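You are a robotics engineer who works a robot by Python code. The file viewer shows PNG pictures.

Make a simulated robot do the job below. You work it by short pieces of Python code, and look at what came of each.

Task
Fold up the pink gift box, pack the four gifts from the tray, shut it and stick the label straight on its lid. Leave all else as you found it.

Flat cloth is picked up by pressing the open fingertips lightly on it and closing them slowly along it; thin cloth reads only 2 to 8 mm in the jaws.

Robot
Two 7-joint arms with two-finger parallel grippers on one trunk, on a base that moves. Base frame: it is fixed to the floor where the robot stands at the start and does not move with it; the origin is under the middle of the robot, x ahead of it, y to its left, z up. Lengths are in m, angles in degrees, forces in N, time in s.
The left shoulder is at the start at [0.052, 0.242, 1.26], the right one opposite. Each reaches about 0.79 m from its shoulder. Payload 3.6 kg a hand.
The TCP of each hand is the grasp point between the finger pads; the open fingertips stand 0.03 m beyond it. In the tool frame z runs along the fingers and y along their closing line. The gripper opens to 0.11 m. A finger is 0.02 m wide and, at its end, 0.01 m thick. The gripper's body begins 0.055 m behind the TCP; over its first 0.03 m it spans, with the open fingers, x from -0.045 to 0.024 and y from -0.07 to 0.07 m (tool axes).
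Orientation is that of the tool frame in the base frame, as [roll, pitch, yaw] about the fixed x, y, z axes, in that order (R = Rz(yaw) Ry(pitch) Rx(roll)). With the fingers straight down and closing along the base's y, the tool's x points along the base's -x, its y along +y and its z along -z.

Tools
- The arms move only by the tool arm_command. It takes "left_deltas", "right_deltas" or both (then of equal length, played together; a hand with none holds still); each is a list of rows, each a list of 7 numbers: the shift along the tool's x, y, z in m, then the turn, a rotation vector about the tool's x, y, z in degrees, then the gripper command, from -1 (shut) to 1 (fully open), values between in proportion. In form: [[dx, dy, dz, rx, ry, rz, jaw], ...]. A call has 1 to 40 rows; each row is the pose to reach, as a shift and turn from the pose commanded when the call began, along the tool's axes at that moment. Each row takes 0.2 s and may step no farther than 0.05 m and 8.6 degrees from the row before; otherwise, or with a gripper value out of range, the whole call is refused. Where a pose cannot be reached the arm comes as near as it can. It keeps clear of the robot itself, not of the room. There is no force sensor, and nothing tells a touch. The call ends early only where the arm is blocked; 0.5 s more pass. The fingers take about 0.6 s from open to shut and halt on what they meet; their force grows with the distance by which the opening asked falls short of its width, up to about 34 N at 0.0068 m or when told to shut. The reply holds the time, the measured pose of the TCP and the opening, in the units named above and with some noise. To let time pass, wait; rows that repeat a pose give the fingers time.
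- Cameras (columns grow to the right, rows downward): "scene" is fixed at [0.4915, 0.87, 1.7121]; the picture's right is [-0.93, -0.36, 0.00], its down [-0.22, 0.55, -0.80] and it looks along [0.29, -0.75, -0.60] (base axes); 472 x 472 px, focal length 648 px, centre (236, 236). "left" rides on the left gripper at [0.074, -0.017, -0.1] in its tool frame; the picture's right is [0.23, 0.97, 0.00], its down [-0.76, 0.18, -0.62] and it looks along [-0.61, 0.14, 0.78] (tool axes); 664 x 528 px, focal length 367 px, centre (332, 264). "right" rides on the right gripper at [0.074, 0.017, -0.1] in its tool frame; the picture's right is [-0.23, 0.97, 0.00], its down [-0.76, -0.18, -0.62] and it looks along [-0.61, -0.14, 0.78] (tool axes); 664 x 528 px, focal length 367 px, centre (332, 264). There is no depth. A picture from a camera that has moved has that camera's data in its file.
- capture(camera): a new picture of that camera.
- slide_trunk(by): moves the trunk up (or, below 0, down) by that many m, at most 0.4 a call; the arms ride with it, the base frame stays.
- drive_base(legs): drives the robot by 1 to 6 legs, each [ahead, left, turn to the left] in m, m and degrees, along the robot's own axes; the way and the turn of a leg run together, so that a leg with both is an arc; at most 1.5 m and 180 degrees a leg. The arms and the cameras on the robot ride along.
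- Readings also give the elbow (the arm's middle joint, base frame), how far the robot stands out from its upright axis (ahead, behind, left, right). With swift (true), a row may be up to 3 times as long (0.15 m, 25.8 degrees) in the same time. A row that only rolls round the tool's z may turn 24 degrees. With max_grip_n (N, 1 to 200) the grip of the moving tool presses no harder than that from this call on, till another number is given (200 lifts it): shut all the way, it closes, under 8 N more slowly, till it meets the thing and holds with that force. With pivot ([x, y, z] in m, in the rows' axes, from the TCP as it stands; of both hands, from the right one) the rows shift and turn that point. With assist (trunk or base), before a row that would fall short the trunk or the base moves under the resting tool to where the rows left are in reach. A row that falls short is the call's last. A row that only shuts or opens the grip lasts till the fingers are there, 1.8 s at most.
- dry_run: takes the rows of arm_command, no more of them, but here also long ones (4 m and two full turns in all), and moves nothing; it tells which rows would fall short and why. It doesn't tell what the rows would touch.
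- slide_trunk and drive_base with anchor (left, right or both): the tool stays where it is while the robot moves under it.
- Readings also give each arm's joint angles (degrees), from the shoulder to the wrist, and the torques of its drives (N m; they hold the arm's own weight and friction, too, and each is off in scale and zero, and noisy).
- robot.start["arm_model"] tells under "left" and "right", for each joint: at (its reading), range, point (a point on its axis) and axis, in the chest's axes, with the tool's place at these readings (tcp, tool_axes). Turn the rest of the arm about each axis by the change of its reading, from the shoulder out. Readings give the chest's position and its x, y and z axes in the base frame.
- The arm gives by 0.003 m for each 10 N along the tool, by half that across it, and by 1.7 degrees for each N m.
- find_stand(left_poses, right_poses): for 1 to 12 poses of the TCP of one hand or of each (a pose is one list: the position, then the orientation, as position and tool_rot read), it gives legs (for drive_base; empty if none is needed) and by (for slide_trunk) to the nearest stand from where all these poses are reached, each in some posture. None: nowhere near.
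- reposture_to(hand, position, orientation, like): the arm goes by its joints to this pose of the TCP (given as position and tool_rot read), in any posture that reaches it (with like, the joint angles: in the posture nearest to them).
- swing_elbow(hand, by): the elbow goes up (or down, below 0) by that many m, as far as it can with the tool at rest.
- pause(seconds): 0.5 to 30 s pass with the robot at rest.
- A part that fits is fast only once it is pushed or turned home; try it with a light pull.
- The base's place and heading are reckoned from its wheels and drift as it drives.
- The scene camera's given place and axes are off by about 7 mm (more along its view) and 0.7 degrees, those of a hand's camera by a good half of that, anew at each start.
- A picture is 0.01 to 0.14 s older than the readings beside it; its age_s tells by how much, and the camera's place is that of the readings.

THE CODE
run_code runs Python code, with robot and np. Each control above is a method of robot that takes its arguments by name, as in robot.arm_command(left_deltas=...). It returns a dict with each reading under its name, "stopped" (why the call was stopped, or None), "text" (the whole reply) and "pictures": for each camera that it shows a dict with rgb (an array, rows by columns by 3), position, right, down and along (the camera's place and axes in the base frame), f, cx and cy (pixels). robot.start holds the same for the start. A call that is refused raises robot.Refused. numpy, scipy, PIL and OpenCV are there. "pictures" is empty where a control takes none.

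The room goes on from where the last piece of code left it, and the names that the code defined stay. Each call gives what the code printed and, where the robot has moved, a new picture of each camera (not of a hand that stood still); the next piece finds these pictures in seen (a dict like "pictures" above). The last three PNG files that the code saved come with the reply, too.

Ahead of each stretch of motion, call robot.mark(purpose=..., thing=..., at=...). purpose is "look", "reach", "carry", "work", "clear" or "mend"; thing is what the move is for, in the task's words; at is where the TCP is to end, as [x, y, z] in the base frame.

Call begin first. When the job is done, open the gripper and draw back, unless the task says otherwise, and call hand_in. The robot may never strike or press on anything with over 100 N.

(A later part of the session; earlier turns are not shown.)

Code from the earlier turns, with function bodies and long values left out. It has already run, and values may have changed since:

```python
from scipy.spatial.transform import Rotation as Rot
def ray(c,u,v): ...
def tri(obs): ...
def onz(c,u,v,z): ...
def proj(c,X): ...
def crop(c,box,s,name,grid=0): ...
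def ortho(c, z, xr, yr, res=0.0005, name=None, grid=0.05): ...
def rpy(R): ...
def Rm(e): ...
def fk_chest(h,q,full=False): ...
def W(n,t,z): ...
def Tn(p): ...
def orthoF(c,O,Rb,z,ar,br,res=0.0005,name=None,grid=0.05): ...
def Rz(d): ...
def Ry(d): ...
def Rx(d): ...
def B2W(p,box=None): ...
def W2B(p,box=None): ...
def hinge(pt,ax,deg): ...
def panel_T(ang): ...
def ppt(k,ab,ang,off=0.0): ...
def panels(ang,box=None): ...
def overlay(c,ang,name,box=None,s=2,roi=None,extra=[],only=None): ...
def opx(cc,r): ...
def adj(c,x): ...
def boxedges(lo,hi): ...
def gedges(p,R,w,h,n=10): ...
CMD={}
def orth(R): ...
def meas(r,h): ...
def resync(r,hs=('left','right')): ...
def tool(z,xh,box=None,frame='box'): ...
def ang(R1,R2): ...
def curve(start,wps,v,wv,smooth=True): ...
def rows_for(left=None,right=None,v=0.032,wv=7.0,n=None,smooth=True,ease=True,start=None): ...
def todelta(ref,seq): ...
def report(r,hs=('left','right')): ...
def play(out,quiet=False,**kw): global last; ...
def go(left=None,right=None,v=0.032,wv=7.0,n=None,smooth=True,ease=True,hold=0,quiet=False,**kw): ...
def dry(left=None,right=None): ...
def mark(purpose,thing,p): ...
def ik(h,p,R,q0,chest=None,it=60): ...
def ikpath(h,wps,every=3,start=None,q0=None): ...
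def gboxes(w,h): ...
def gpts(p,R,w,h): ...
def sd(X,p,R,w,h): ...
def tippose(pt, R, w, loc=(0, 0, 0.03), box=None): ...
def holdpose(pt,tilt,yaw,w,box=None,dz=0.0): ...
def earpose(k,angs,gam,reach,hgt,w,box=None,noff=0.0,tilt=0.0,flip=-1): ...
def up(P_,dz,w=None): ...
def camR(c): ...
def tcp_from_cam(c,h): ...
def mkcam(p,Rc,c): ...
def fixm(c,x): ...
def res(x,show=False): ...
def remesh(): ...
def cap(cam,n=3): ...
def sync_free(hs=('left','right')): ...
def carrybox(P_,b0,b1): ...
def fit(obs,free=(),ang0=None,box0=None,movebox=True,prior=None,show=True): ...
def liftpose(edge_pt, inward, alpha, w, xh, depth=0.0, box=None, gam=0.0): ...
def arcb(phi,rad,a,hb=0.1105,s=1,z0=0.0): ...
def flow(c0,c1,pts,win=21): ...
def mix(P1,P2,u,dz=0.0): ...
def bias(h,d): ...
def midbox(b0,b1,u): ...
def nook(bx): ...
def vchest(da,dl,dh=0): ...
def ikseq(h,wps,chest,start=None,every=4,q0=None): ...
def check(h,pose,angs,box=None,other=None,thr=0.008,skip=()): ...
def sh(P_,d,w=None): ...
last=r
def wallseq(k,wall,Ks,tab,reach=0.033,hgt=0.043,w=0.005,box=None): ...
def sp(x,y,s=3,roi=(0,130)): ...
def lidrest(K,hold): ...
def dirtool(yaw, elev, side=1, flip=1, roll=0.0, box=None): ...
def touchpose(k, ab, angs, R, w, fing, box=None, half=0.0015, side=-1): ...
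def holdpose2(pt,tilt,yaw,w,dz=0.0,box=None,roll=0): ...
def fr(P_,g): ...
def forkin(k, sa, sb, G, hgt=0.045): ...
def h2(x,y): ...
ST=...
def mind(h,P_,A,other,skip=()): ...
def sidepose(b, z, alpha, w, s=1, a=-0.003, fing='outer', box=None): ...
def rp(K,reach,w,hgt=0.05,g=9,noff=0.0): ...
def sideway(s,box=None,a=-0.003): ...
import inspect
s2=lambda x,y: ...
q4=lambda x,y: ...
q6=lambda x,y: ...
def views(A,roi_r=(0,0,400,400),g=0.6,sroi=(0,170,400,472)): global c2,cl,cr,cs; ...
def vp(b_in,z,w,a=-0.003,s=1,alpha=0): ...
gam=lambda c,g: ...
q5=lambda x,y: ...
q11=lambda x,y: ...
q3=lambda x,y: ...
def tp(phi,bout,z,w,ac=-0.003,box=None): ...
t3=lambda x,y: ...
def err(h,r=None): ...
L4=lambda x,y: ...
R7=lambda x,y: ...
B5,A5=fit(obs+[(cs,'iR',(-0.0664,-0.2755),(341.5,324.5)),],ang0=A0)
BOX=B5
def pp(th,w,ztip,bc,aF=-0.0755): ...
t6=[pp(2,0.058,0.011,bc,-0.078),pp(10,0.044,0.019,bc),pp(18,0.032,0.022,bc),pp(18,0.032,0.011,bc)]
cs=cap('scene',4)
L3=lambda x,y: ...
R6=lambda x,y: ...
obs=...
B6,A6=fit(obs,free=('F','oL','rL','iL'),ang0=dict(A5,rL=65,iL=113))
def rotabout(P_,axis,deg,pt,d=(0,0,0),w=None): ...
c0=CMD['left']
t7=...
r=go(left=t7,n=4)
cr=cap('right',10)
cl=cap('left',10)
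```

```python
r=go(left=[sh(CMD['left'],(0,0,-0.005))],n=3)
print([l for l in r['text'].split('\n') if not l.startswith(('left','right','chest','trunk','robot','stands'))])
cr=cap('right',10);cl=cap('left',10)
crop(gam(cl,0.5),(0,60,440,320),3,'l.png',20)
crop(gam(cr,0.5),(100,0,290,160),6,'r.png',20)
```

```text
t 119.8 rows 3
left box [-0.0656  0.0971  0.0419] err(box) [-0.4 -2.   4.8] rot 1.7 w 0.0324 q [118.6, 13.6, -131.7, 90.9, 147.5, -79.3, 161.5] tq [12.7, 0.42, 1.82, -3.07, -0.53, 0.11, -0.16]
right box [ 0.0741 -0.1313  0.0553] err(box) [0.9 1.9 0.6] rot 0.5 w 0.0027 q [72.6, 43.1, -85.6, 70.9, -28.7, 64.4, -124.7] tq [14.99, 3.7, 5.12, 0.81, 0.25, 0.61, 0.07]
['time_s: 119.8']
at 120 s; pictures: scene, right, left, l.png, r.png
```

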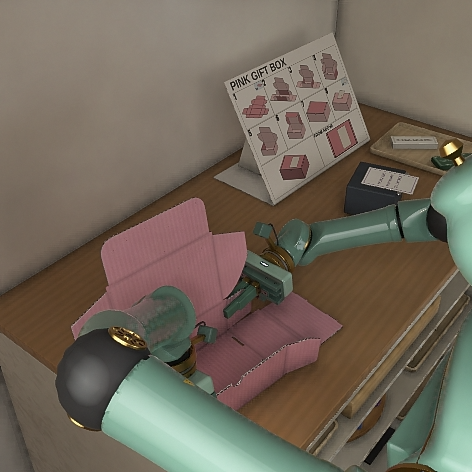

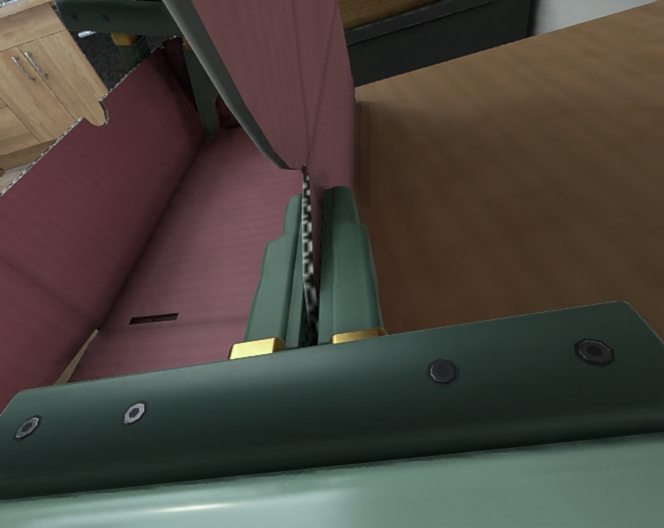

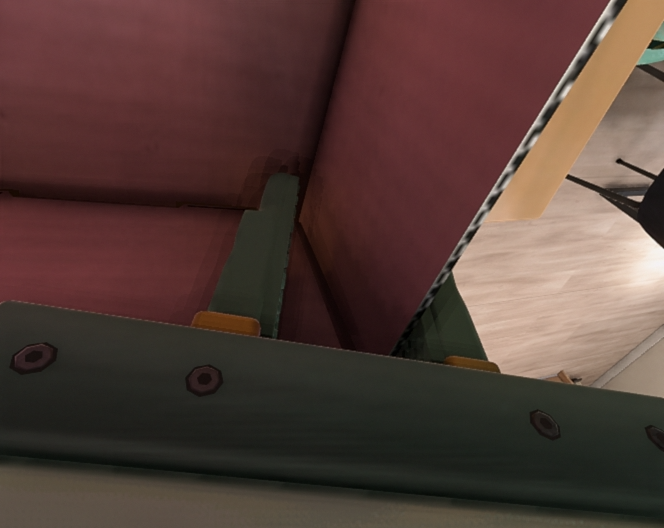

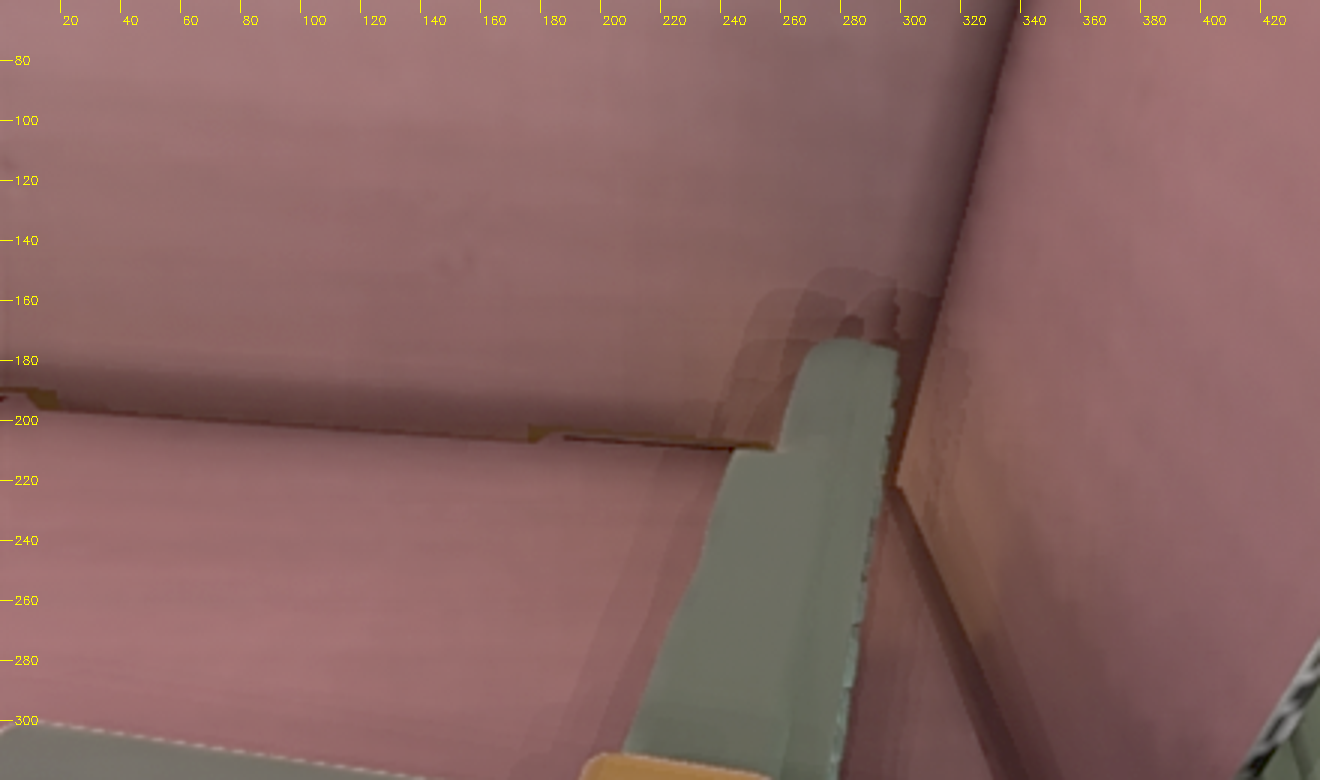

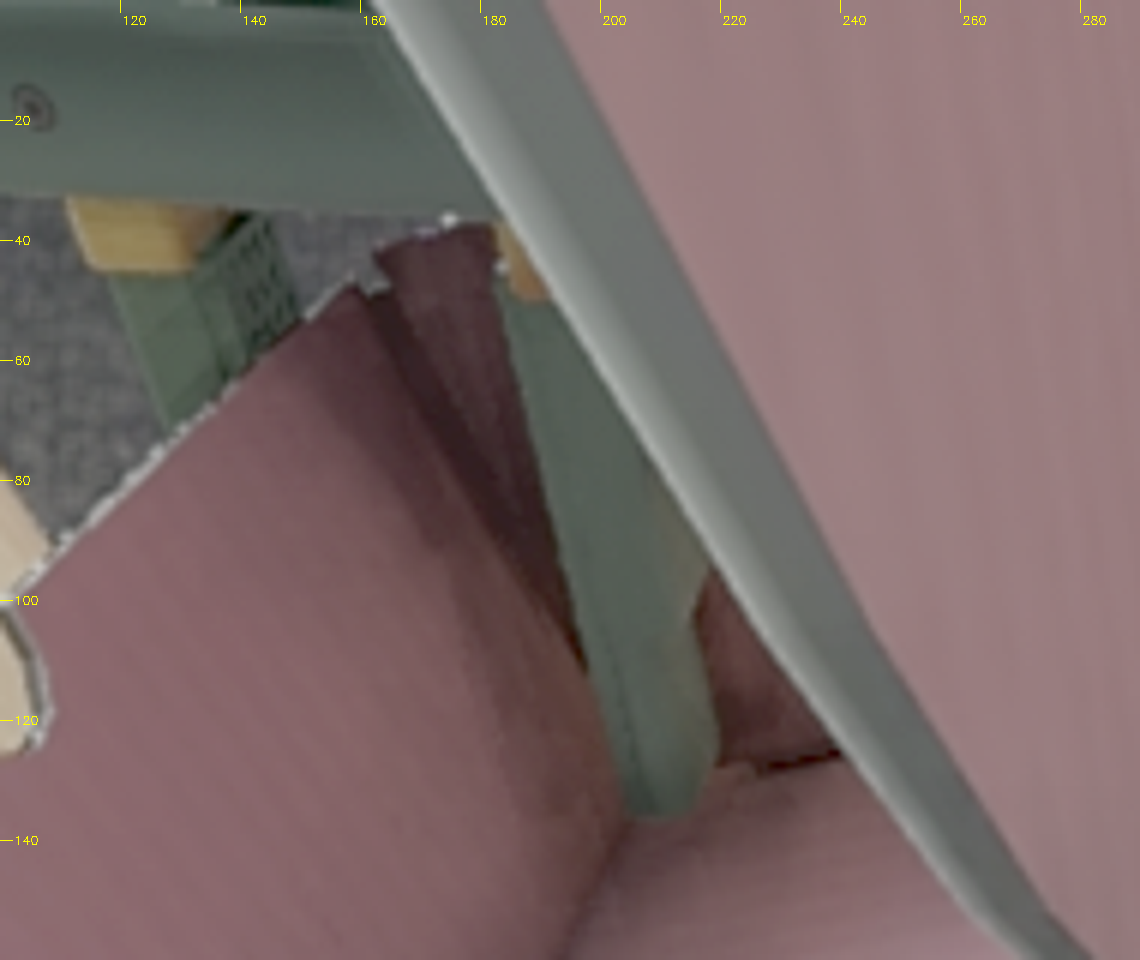

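```python
k=rotabout(CMD['left'],(0,1,0),1.5,(0.012,0.108,0.081),(0.0,0,-0.005))
r=go(left=[k],n=3)
print([l for l in r['text'].split('\n') if not l.startswith(('left','right','chest','trunk','robot','stands'))])
cr=cap('right',10);cl=cap('left',10)
crop(gam(cl,0.5),(0,130,330,260),5,'l.png',20)
crop(gam(cr,0.5),(100,0,290,160),6,'r.png',20)
```

```text
t 120.8 rows 3
left box [-0.0656  0.0965  0.0409] err(box) [ 0.7 -2.6  6.8] rot 2.4 w 0.0329 q [118.2, 13.3, -131.7, 90.1, 148.2, -80.0, 161.3] tq [9.31, 0.48, 0.58, -1.53, -0.18, 0.34, -0.19]
right box [ 0.074  -0.1315  0.0552] err(box) [0.7 1.7 0.5] rot 0.6 w 0.0027 q [72.6, 43.1, -85.6, 70.9, -28.7, 64.4, -124.7] tq [14.8, 2.72, 5.85, 0.74, 0.49, 0.84, 0.05]
['time_s: 120.8']
at 121 s; pictures: scene, l.png, r.png
```

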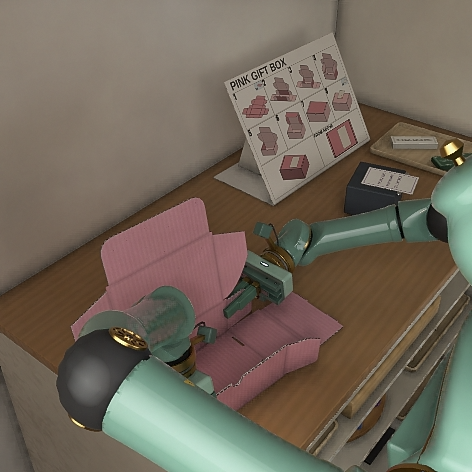

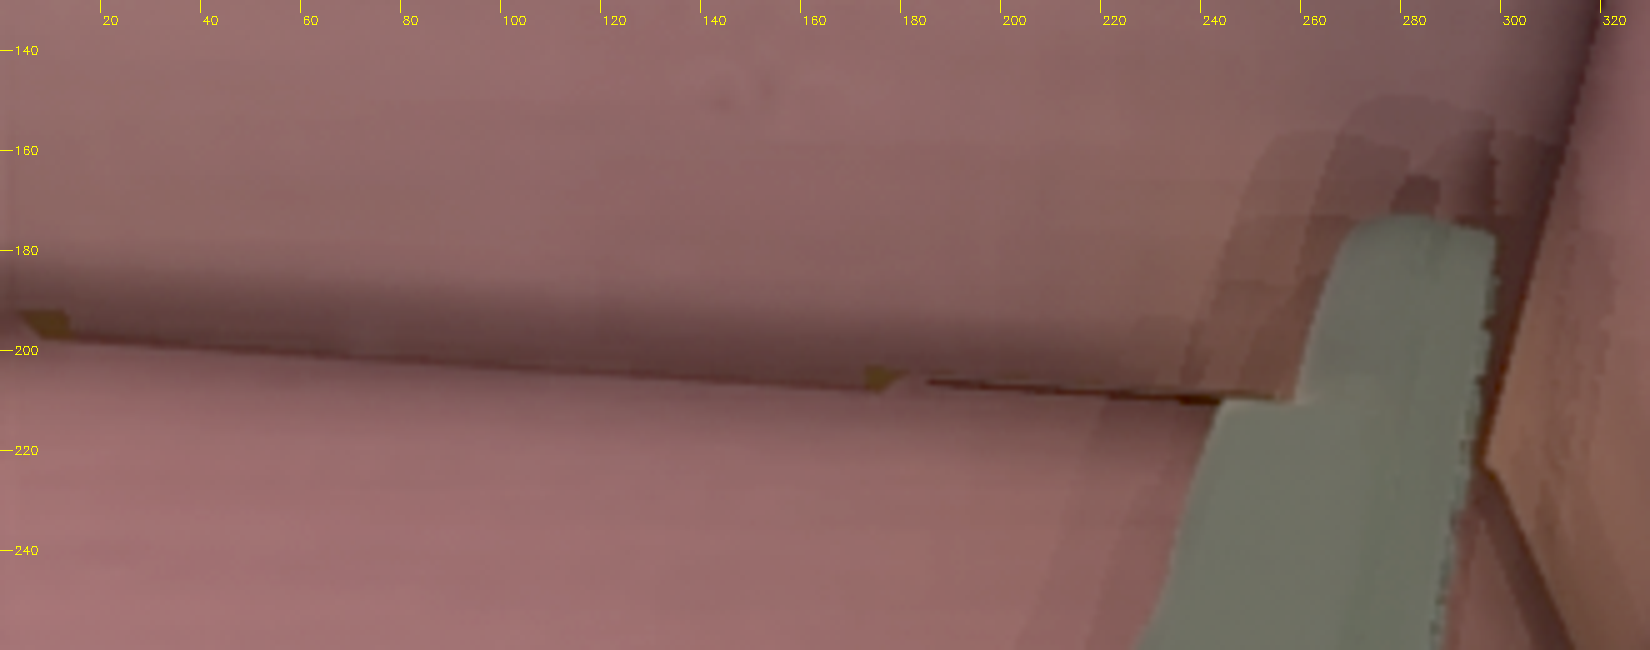

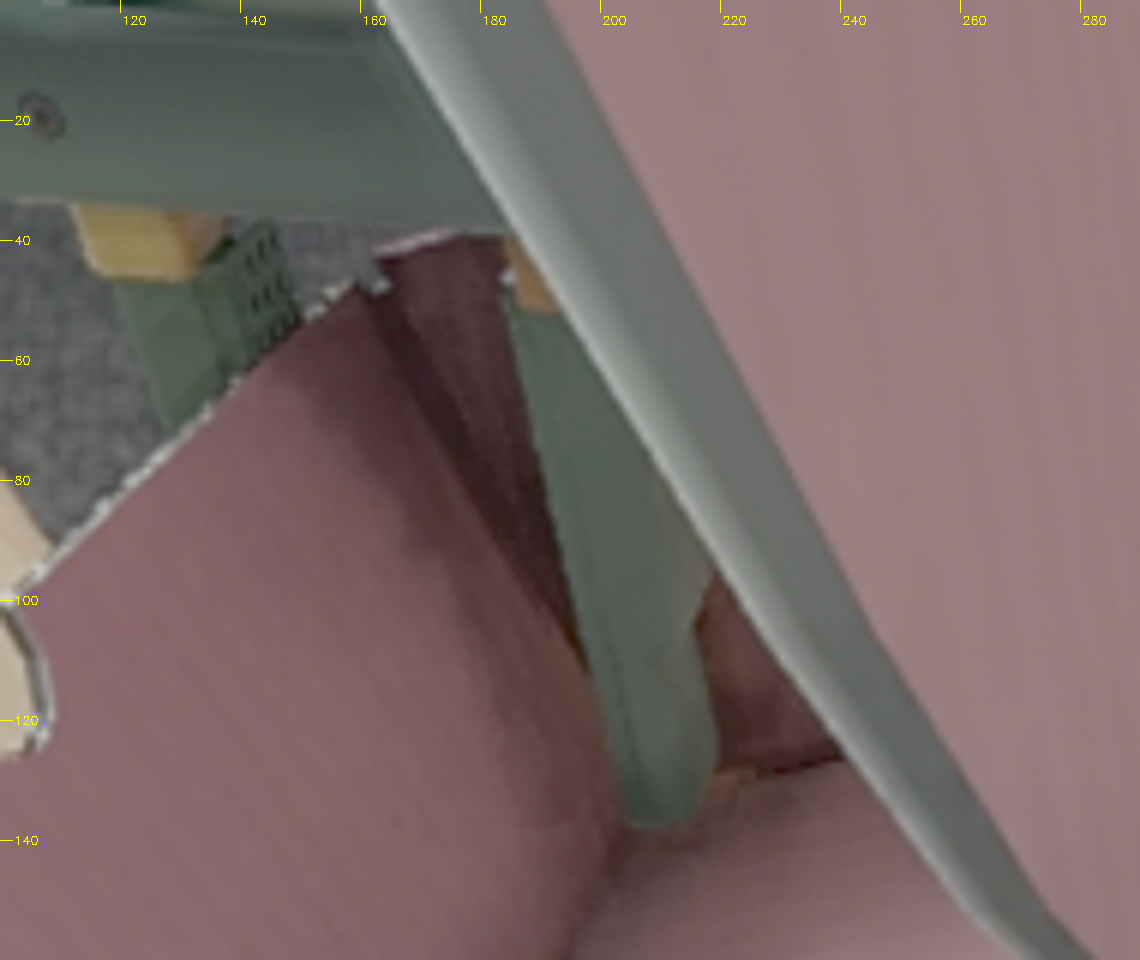

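```python
cl_a=cl;cr_a=cr
k=rotabout(CMD['left'],(0,1,0),1.0,(0.012,0.108,0.081),(0.0,0,-0.0045))
r=go(left=[k],n=3)
print([l for l in r['text'].split('\n') if not l.startswith(('left','right','chest','trunk','robot','stands'))])
cr=cap('right',10);cl=cap('left',10)
crop(gam(cl,0.5),(0,130,330,260),5,'l.png',20)
crop(gam(cr,0.5),(100,0,290,160),6,'r.png',20)
```

```text
t 121.5 rows 3
left box [-0.0656  0.0963  0.0406] err(box) [ 1.5 -2.7  9.6] rot 3.3 w 0.0327 q [118.1, 13.2, -131.8, 89.9, 148.4, -80.3, 161.3] tq [6.08, -0.22, -0.33, -0.74, 0.19, 0.29, -0.29]
right box [ 0.0731 -0.1316  0.0552] err(box) [-0.2  1.6  0.5] rot 0.6 w 0.0027 q [72.6, 43.1, -85.6, 70.9, -28.7, 64.3, -124.7] tq [14.73, 3.22, 5.71, 0.98, 0.36, 0.81, -0.07]
['time_s: 121.5']
at 121 s; pictures: scene, l.png, r.png
```

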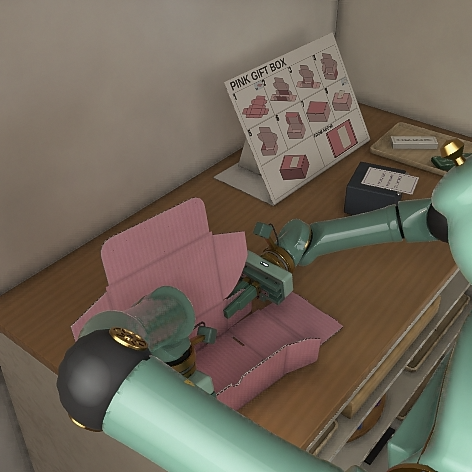

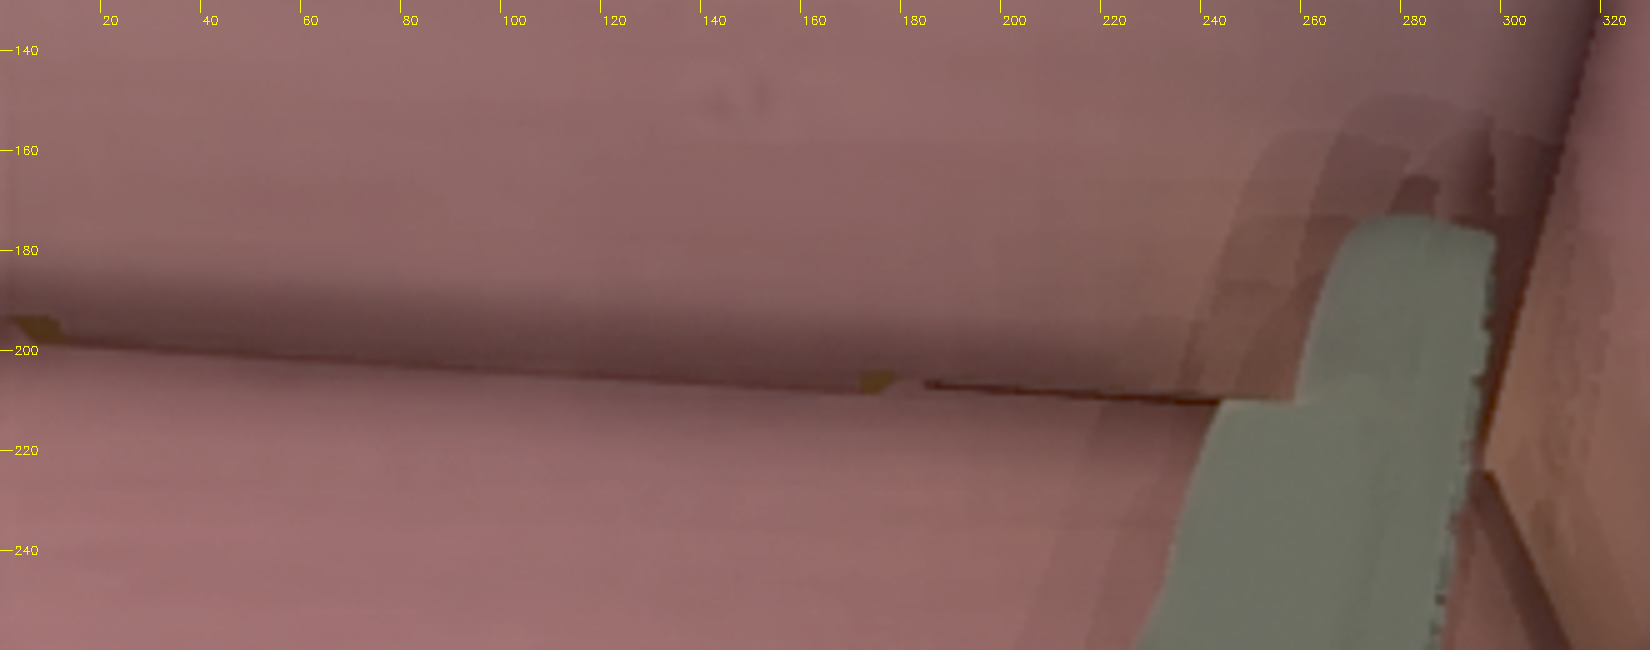

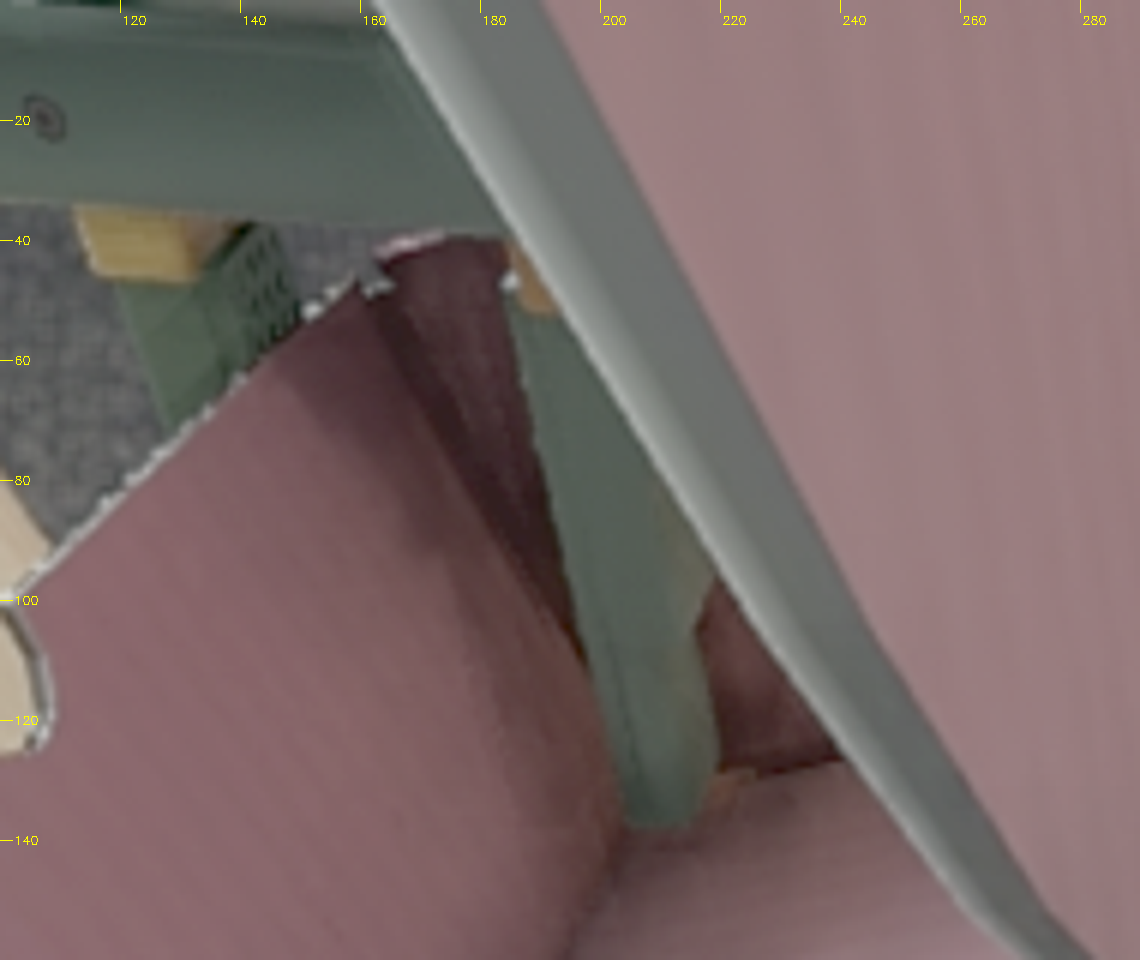

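```python
k1=sh(t7[0],(0.001,-0.001,0.004));k2=sh(c0,(0.004,-0.006,0.014))
mark('clear','left wall of the pink gift box',k2[0])
r=go(left=[k1,k2],v=0.009)
cr=cap('right',10);cl=cap('left',10)
crop(gam(cl,0.5),(0,150,330,280),5,'l.png',20)
crop(gam(cr,0.5),(100,0,290,160),6,'r.png',20)
```

```text
t 122.9 rows 5
left box [-0.0653  0.0887  0.0609] err(box) [-1.1 -0.8 -0.7] rot 0.2 w 0.0327 q [119.7, 14.5, -129.7, 90.3, 152.1, -82.1, 160.6] tq [16.76, -0.31, 5.83, -3.14, 0.15, 0.23, -0.24]
right box [ 0.0765 -0.1334  0.0557] err(box) [ 3.2 -0.2  1. ] rot 0.4 w 0.0024 q [72.8, 43.2, -85.7, 70.8, -28.9, 64.8, -124.8] tq [15.59, 1.72, 4.86, 1.99, 0.21, 0.46, 0.26]
at 123 s; pictures: scene, left, l.png, r.png
```

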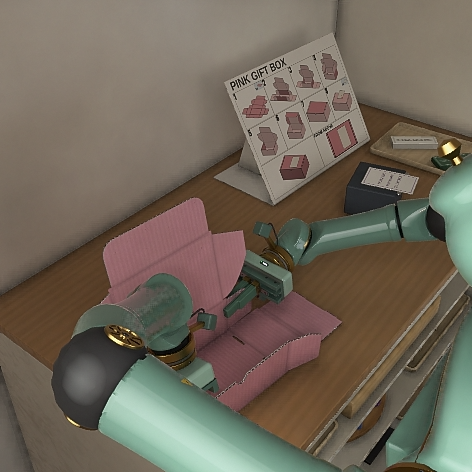

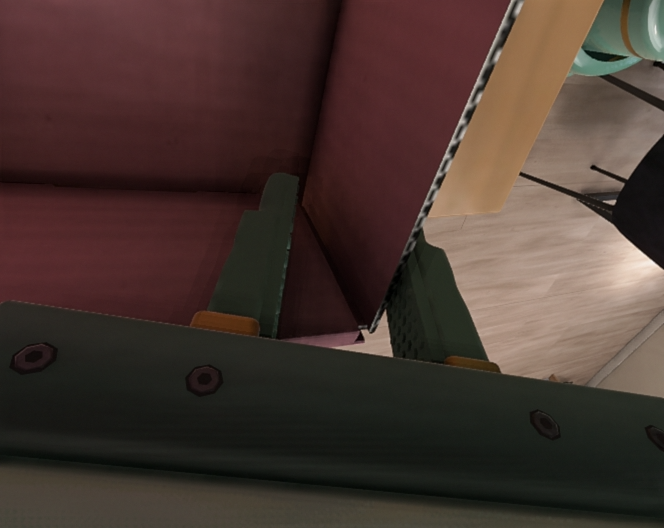

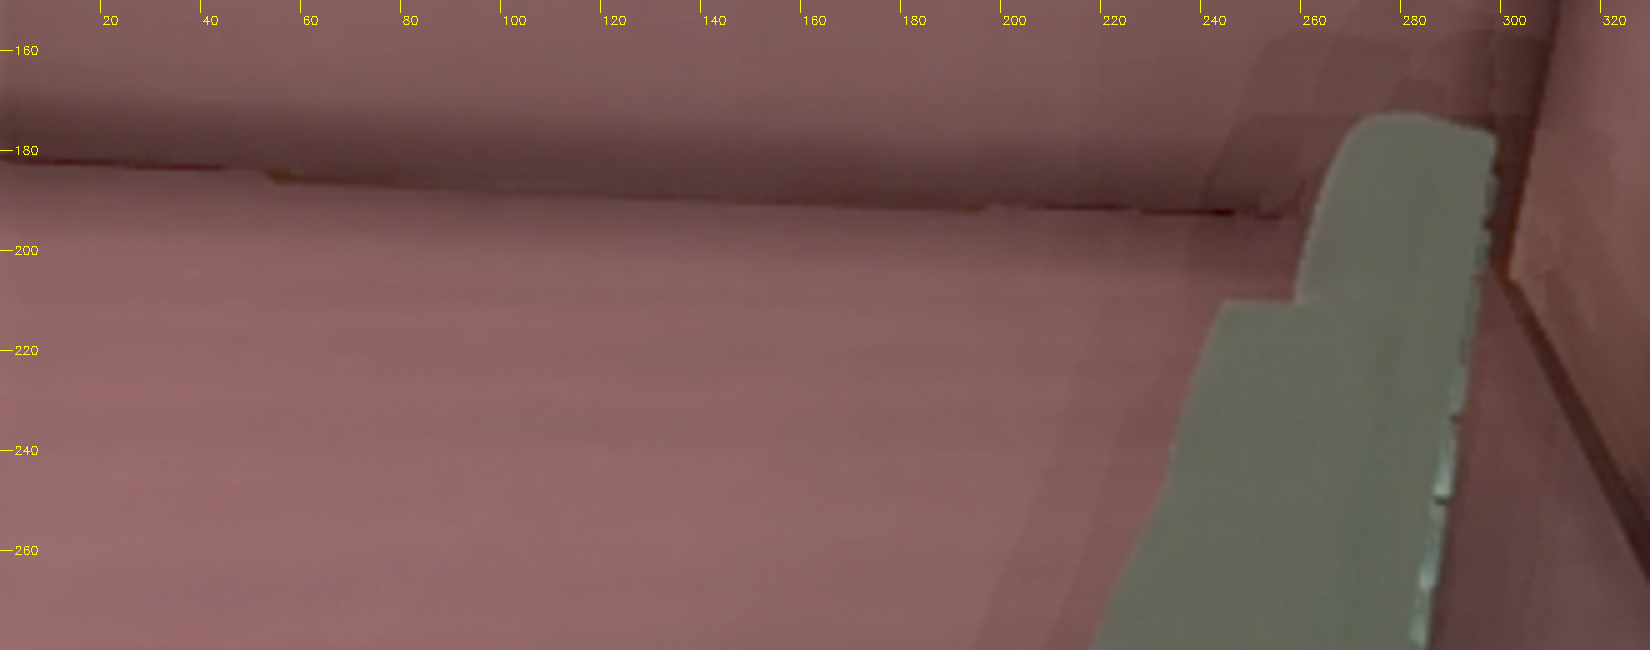

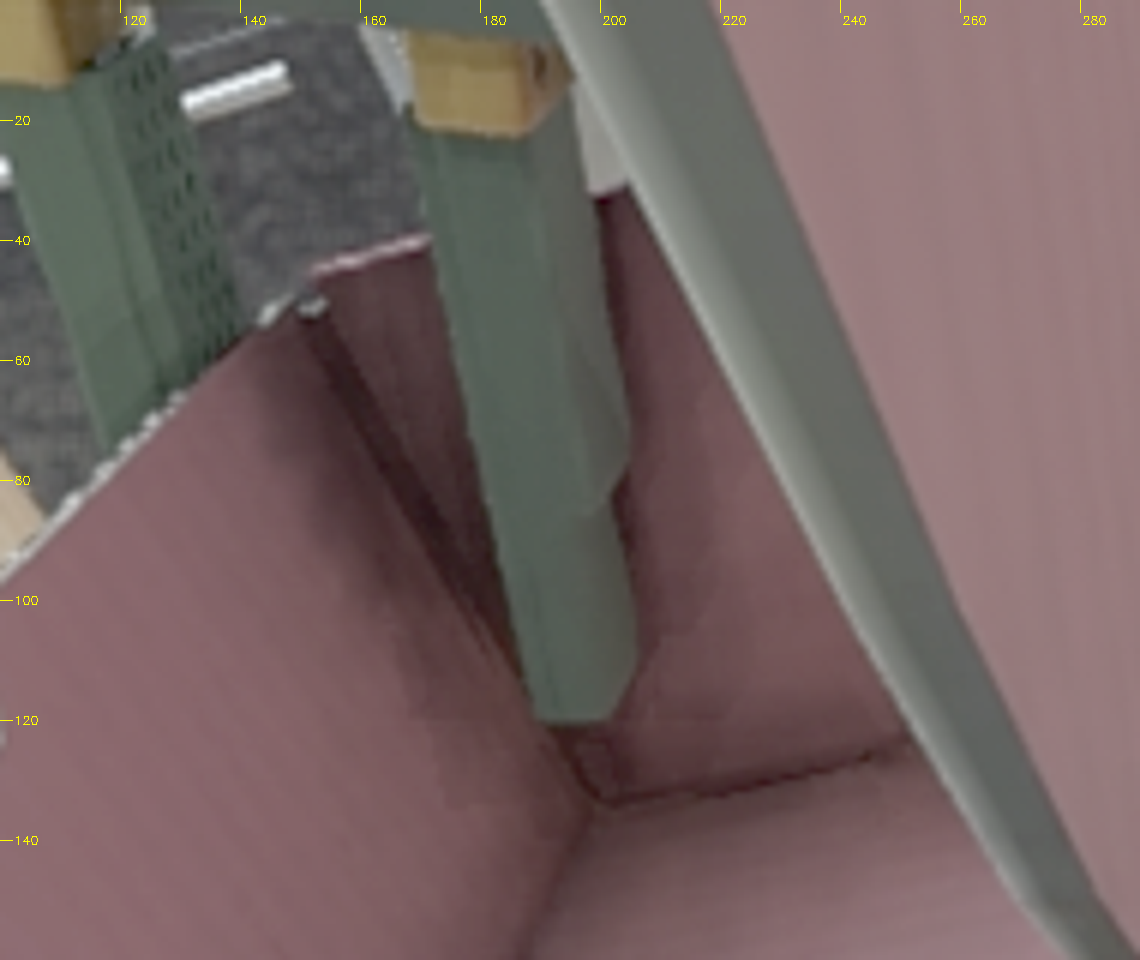

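```python
cs=cap('scene',4)
L5=lambda x,y:(x/5,150+y/5)
obs=[(cr,'base',(-0.0715,0.1045),R6(598,808)),(cr,'F',(-0.1505,0.111),R6(297,293),0),
(cl,'F',(-0.1505,0.111),(371,331),0),(cl,'base',(-0.0225,0.1048),L5(970,208)),(cl,'base',(0.0225,0.1048),L5(293,175)),(cl,'base',(-0.0715,0.1048),L5(1500,262)),
(cs,'iR',(-0.0664,-0.2755),(342,322.5)),(cs,'base',(0.038,-0.1073),(238,340))]
B7,A7=fit(obs,free=('F',),ang0=dict(A5,rL=90,iL=90,oL=90,eFL=90,eKL=90))
_=overlay(gam(cr,0.6),A7,'r.png',B7,3,(0,0,400,400));_=overlay(gam(cl,0.6),A7,'l.png',B7,2);_=overlay(cs,A7,'s.png',B7,3,(0,170,400,472))
print(W2B(meas(last,'left')[0],B7),W2B(meas(last,'right')[0],B7))
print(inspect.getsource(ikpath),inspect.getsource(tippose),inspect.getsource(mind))
```

```text
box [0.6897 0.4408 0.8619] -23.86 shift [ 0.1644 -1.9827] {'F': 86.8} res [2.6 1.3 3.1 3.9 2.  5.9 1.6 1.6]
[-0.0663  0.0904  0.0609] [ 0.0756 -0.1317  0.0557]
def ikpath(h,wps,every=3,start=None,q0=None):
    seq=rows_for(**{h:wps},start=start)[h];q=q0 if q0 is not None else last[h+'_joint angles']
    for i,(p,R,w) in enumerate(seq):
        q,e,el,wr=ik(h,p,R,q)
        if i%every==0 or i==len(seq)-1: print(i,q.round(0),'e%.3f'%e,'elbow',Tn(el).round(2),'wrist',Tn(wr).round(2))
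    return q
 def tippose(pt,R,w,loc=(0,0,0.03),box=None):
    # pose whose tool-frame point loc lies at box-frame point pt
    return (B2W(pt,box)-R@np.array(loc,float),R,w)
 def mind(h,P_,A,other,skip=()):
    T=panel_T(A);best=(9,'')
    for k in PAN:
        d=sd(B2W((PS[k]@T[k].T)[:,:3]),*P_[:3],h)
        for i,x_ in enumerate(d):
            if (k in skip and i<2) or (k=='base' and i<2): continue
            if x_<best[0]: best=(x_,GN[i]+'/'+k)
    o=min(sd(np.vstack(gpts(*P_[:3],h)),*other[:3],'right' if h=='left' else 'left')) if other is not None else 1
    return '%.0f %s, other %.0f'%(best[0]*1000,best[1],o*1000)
at 123 s; pictures: r.png, l.png, s.png
```

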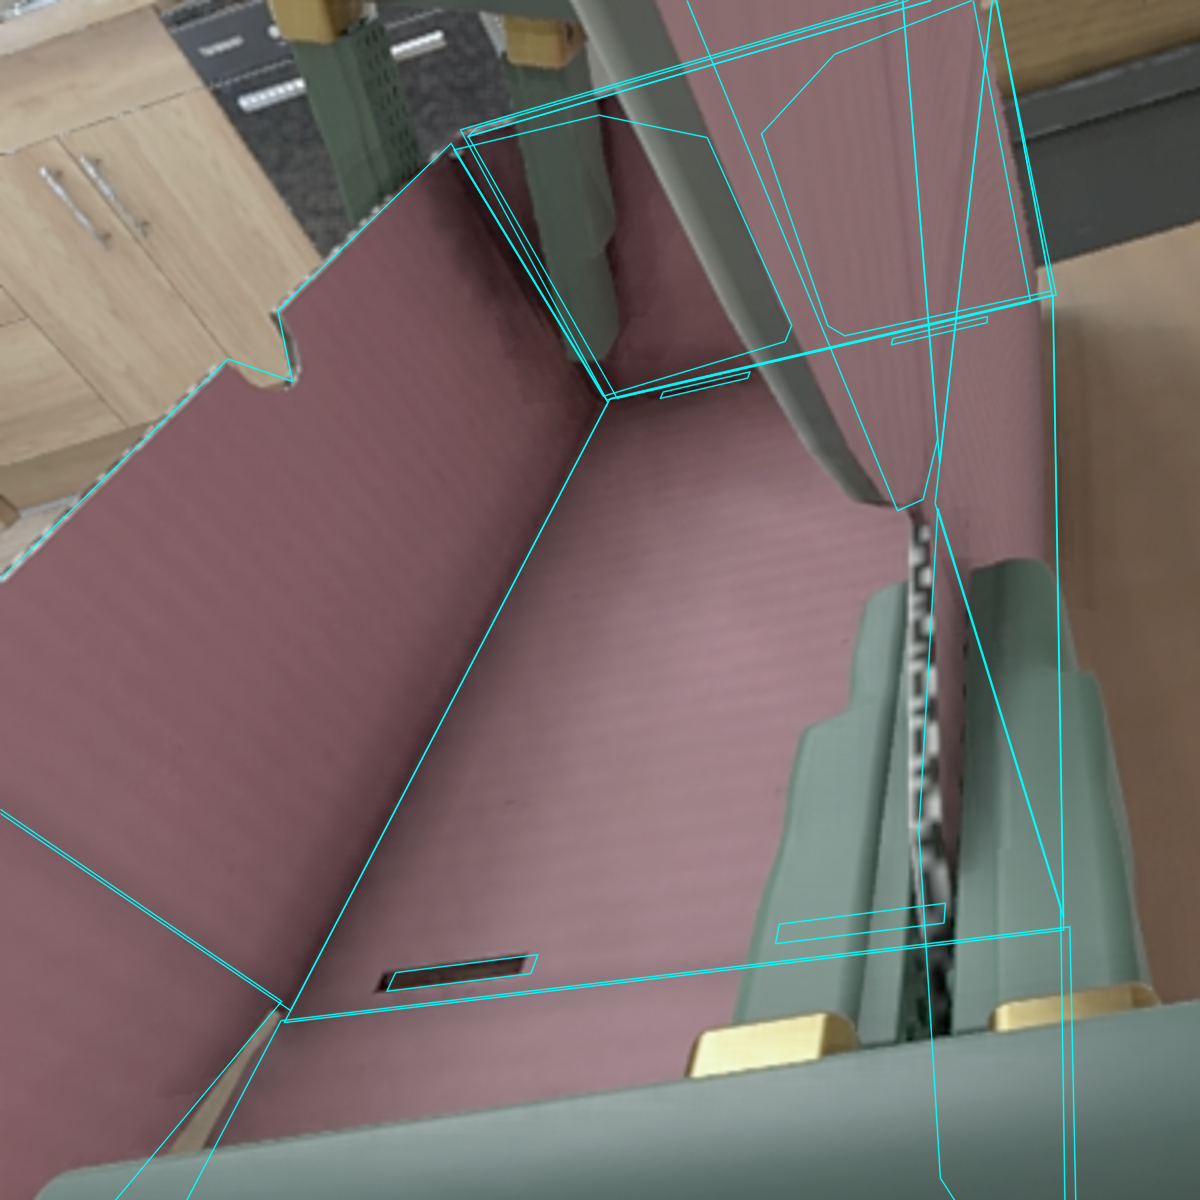

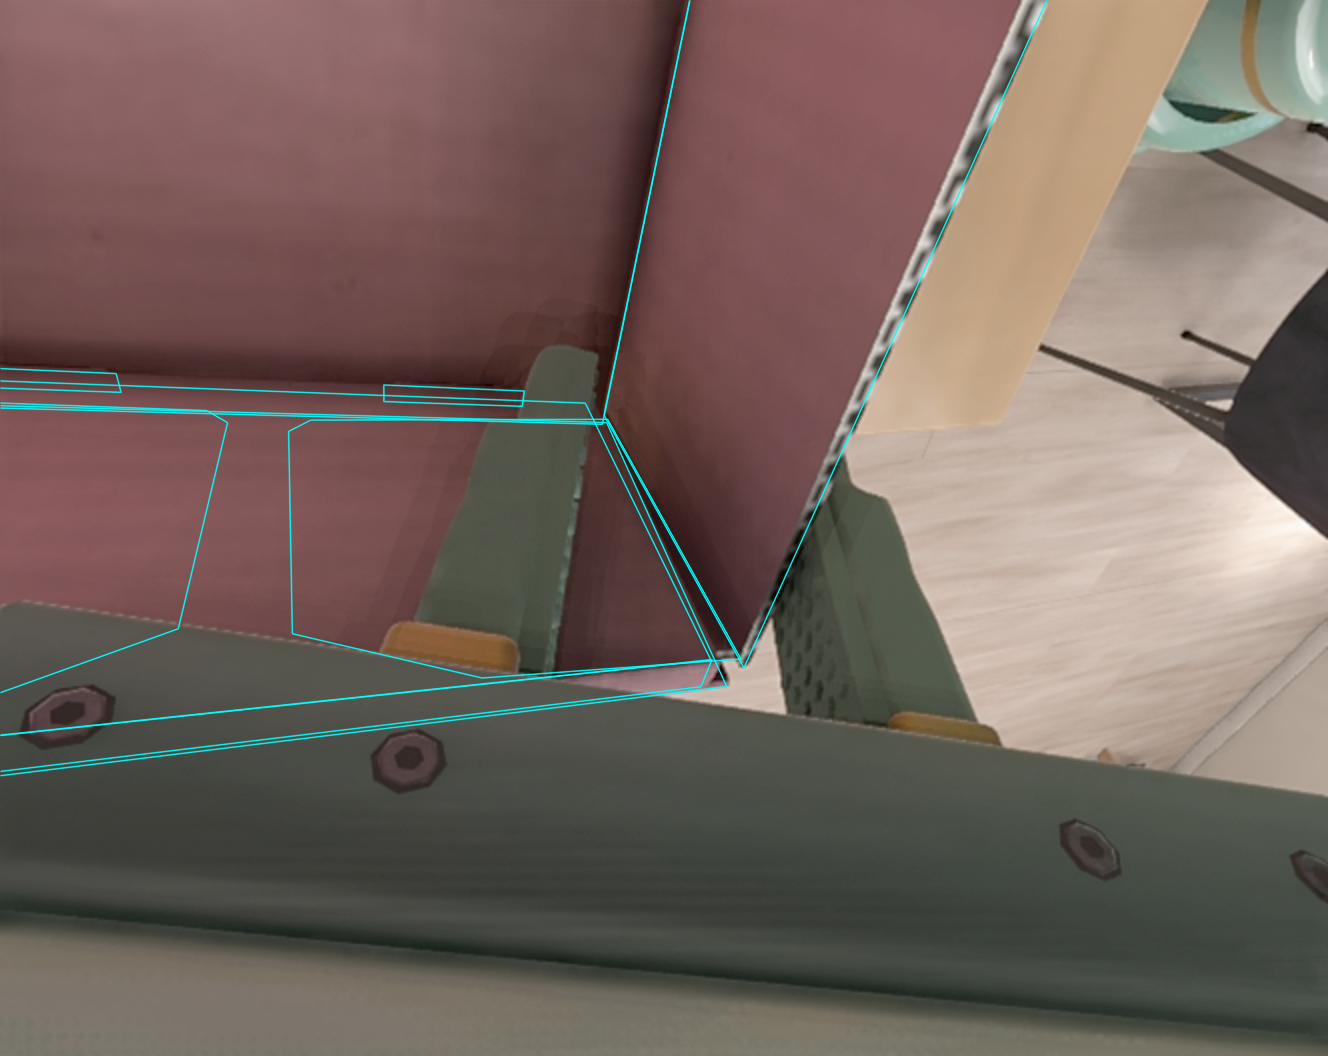

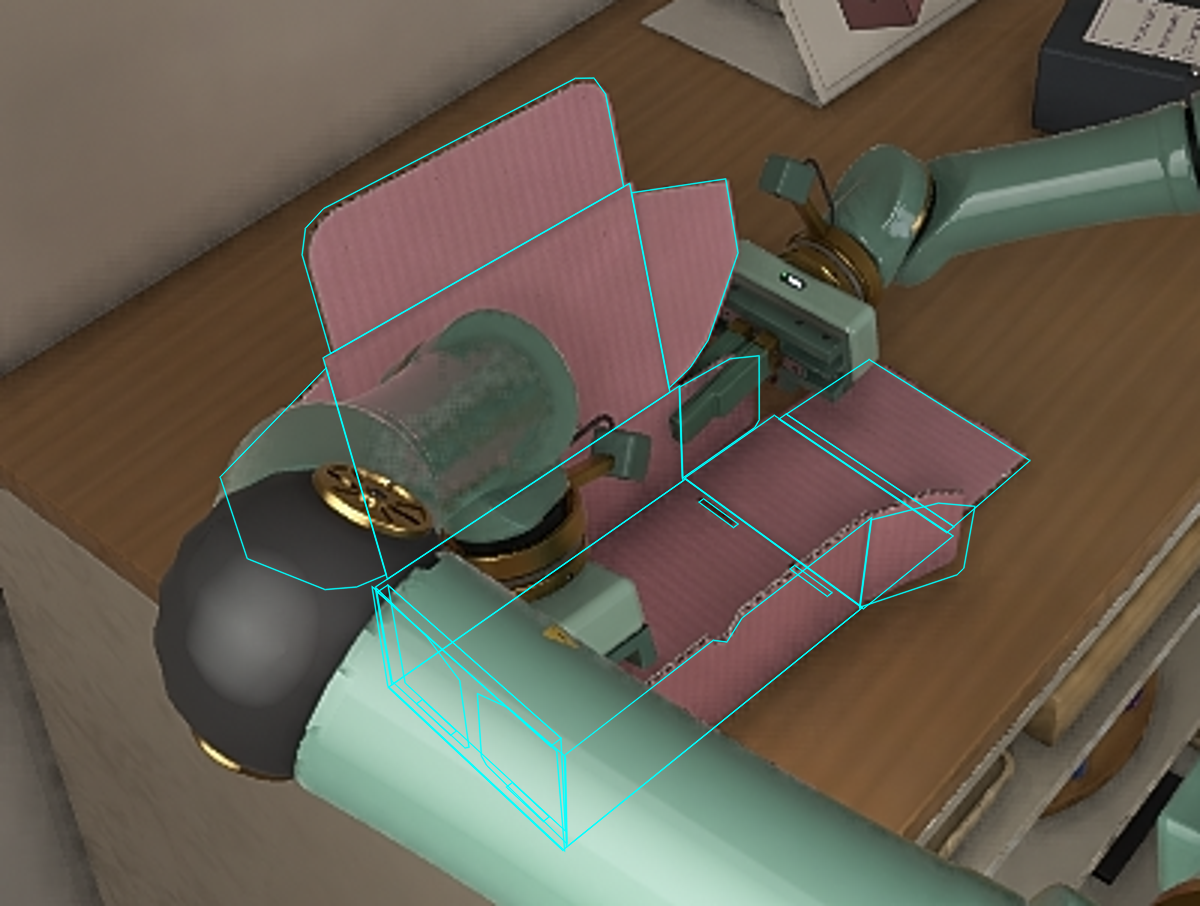

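```python
BOX={'O':B7['O']+Rz(B7['yaw'])@np.array([-0.001,0,0]),'yaw':-23.55}
ST.update(F=87,K=89,eFL=90,eKL=90,oL=90,rL=90,iL=90,eFR=-11,eKR=0)
def vq(a,b,z,phi,w,tilt=0):
    f=np.radians(phi);R=tool((0,0,-1),(-np.cos(f),-np.sin(f),0))
    Q=Rot.from_rotvec(Rz(BOX['yaw'])@np.array([0,np.radians(tilt),0])).as_matrix()
    return (B2W((a,b,z)),Q@R,w)
g1=[vq(-0.069,0.087,0.064,78,0.048,10),vq(-0.068,0.096,0.064,55,0.056,3),vq(-0.054,0.106,0.063,30,0.052),vq(-0.028,0.1096,0.061,10,0.04),vq(-0.005,0.1096,0.058,0,0.026)]
seq=rows_for(left=g1)['left']
for k in seq: print(W2B(k[0]).round(3),round(k[2],3),check('left',k,ST,thr=0.007))
dry(left=g1)
```

```text
[-0.066  0.09   0.062] 0.036 fin+/F 3, fin-/rL 7, fin-/iL 7
[-0.068  0.087  0.064] 0.044 
[-0.069  0.087  0.064] 0.049 
[-0.069  0.089  0.064] 0.051 
[-0.069  0.093  0.064] 0.053 
[-0.068  0.096  0.064] 0.056 
[-0.066  0.098  0.064] 0.055 
[-0.063  0.101  0.064] 0.054 
[-0.059  0.103  0.063] 0.053 
[-0.054  0.106  0.063] 0.052 
[-0.047  0.108  0.063] 0.048 
[-0.039  0.109  0.062] 0.044 
[-0.028  0.11   0.061] 0.04 
[-0.014  0.11   0.059] 0.031 
[-0.005  0.11   0.058] 0.026 
every row is in reach
at 123 s; pictures: scene
```

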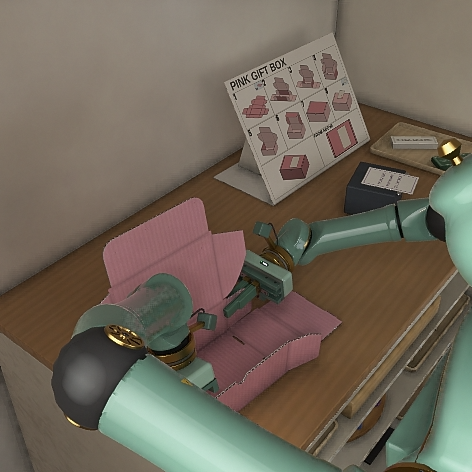

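```python
mark('reach','left wall of the pink gift box',g1[-1][0])
out=rows_for(left=g1);out['left']+=[(g1[-1][0],g1[-1][1],0.0)]
r=play(out)
views(ST)
```

```text
t 126.8 rows 16
left box [-0.0035  0.1089  0.056 ] err(box) [ 1.4 -0.8 -2. ] rot 0.6 w 0.0093 q [109.1, 23.7, -112.8, 91.3, 122.9, -84.2, 81.5] tq [16.78, -0.2, 5.85, -0.19, 0.05, -0.21, -0.62]
right box [ 0.0725 -0.1289  0.0555] err(box) [-0.1  2.9  0.8] rot 0.4 w 0.0024 q [72.8, 43.0, -85.8, 70.8, -29.0, 65.0, -124.7] tq [15.52, 3.14, 5.2, -0.42, 0.29, 0.11, 0.1]
at 127 s; pictures: scene, left, s.png, l.png, r.png
```

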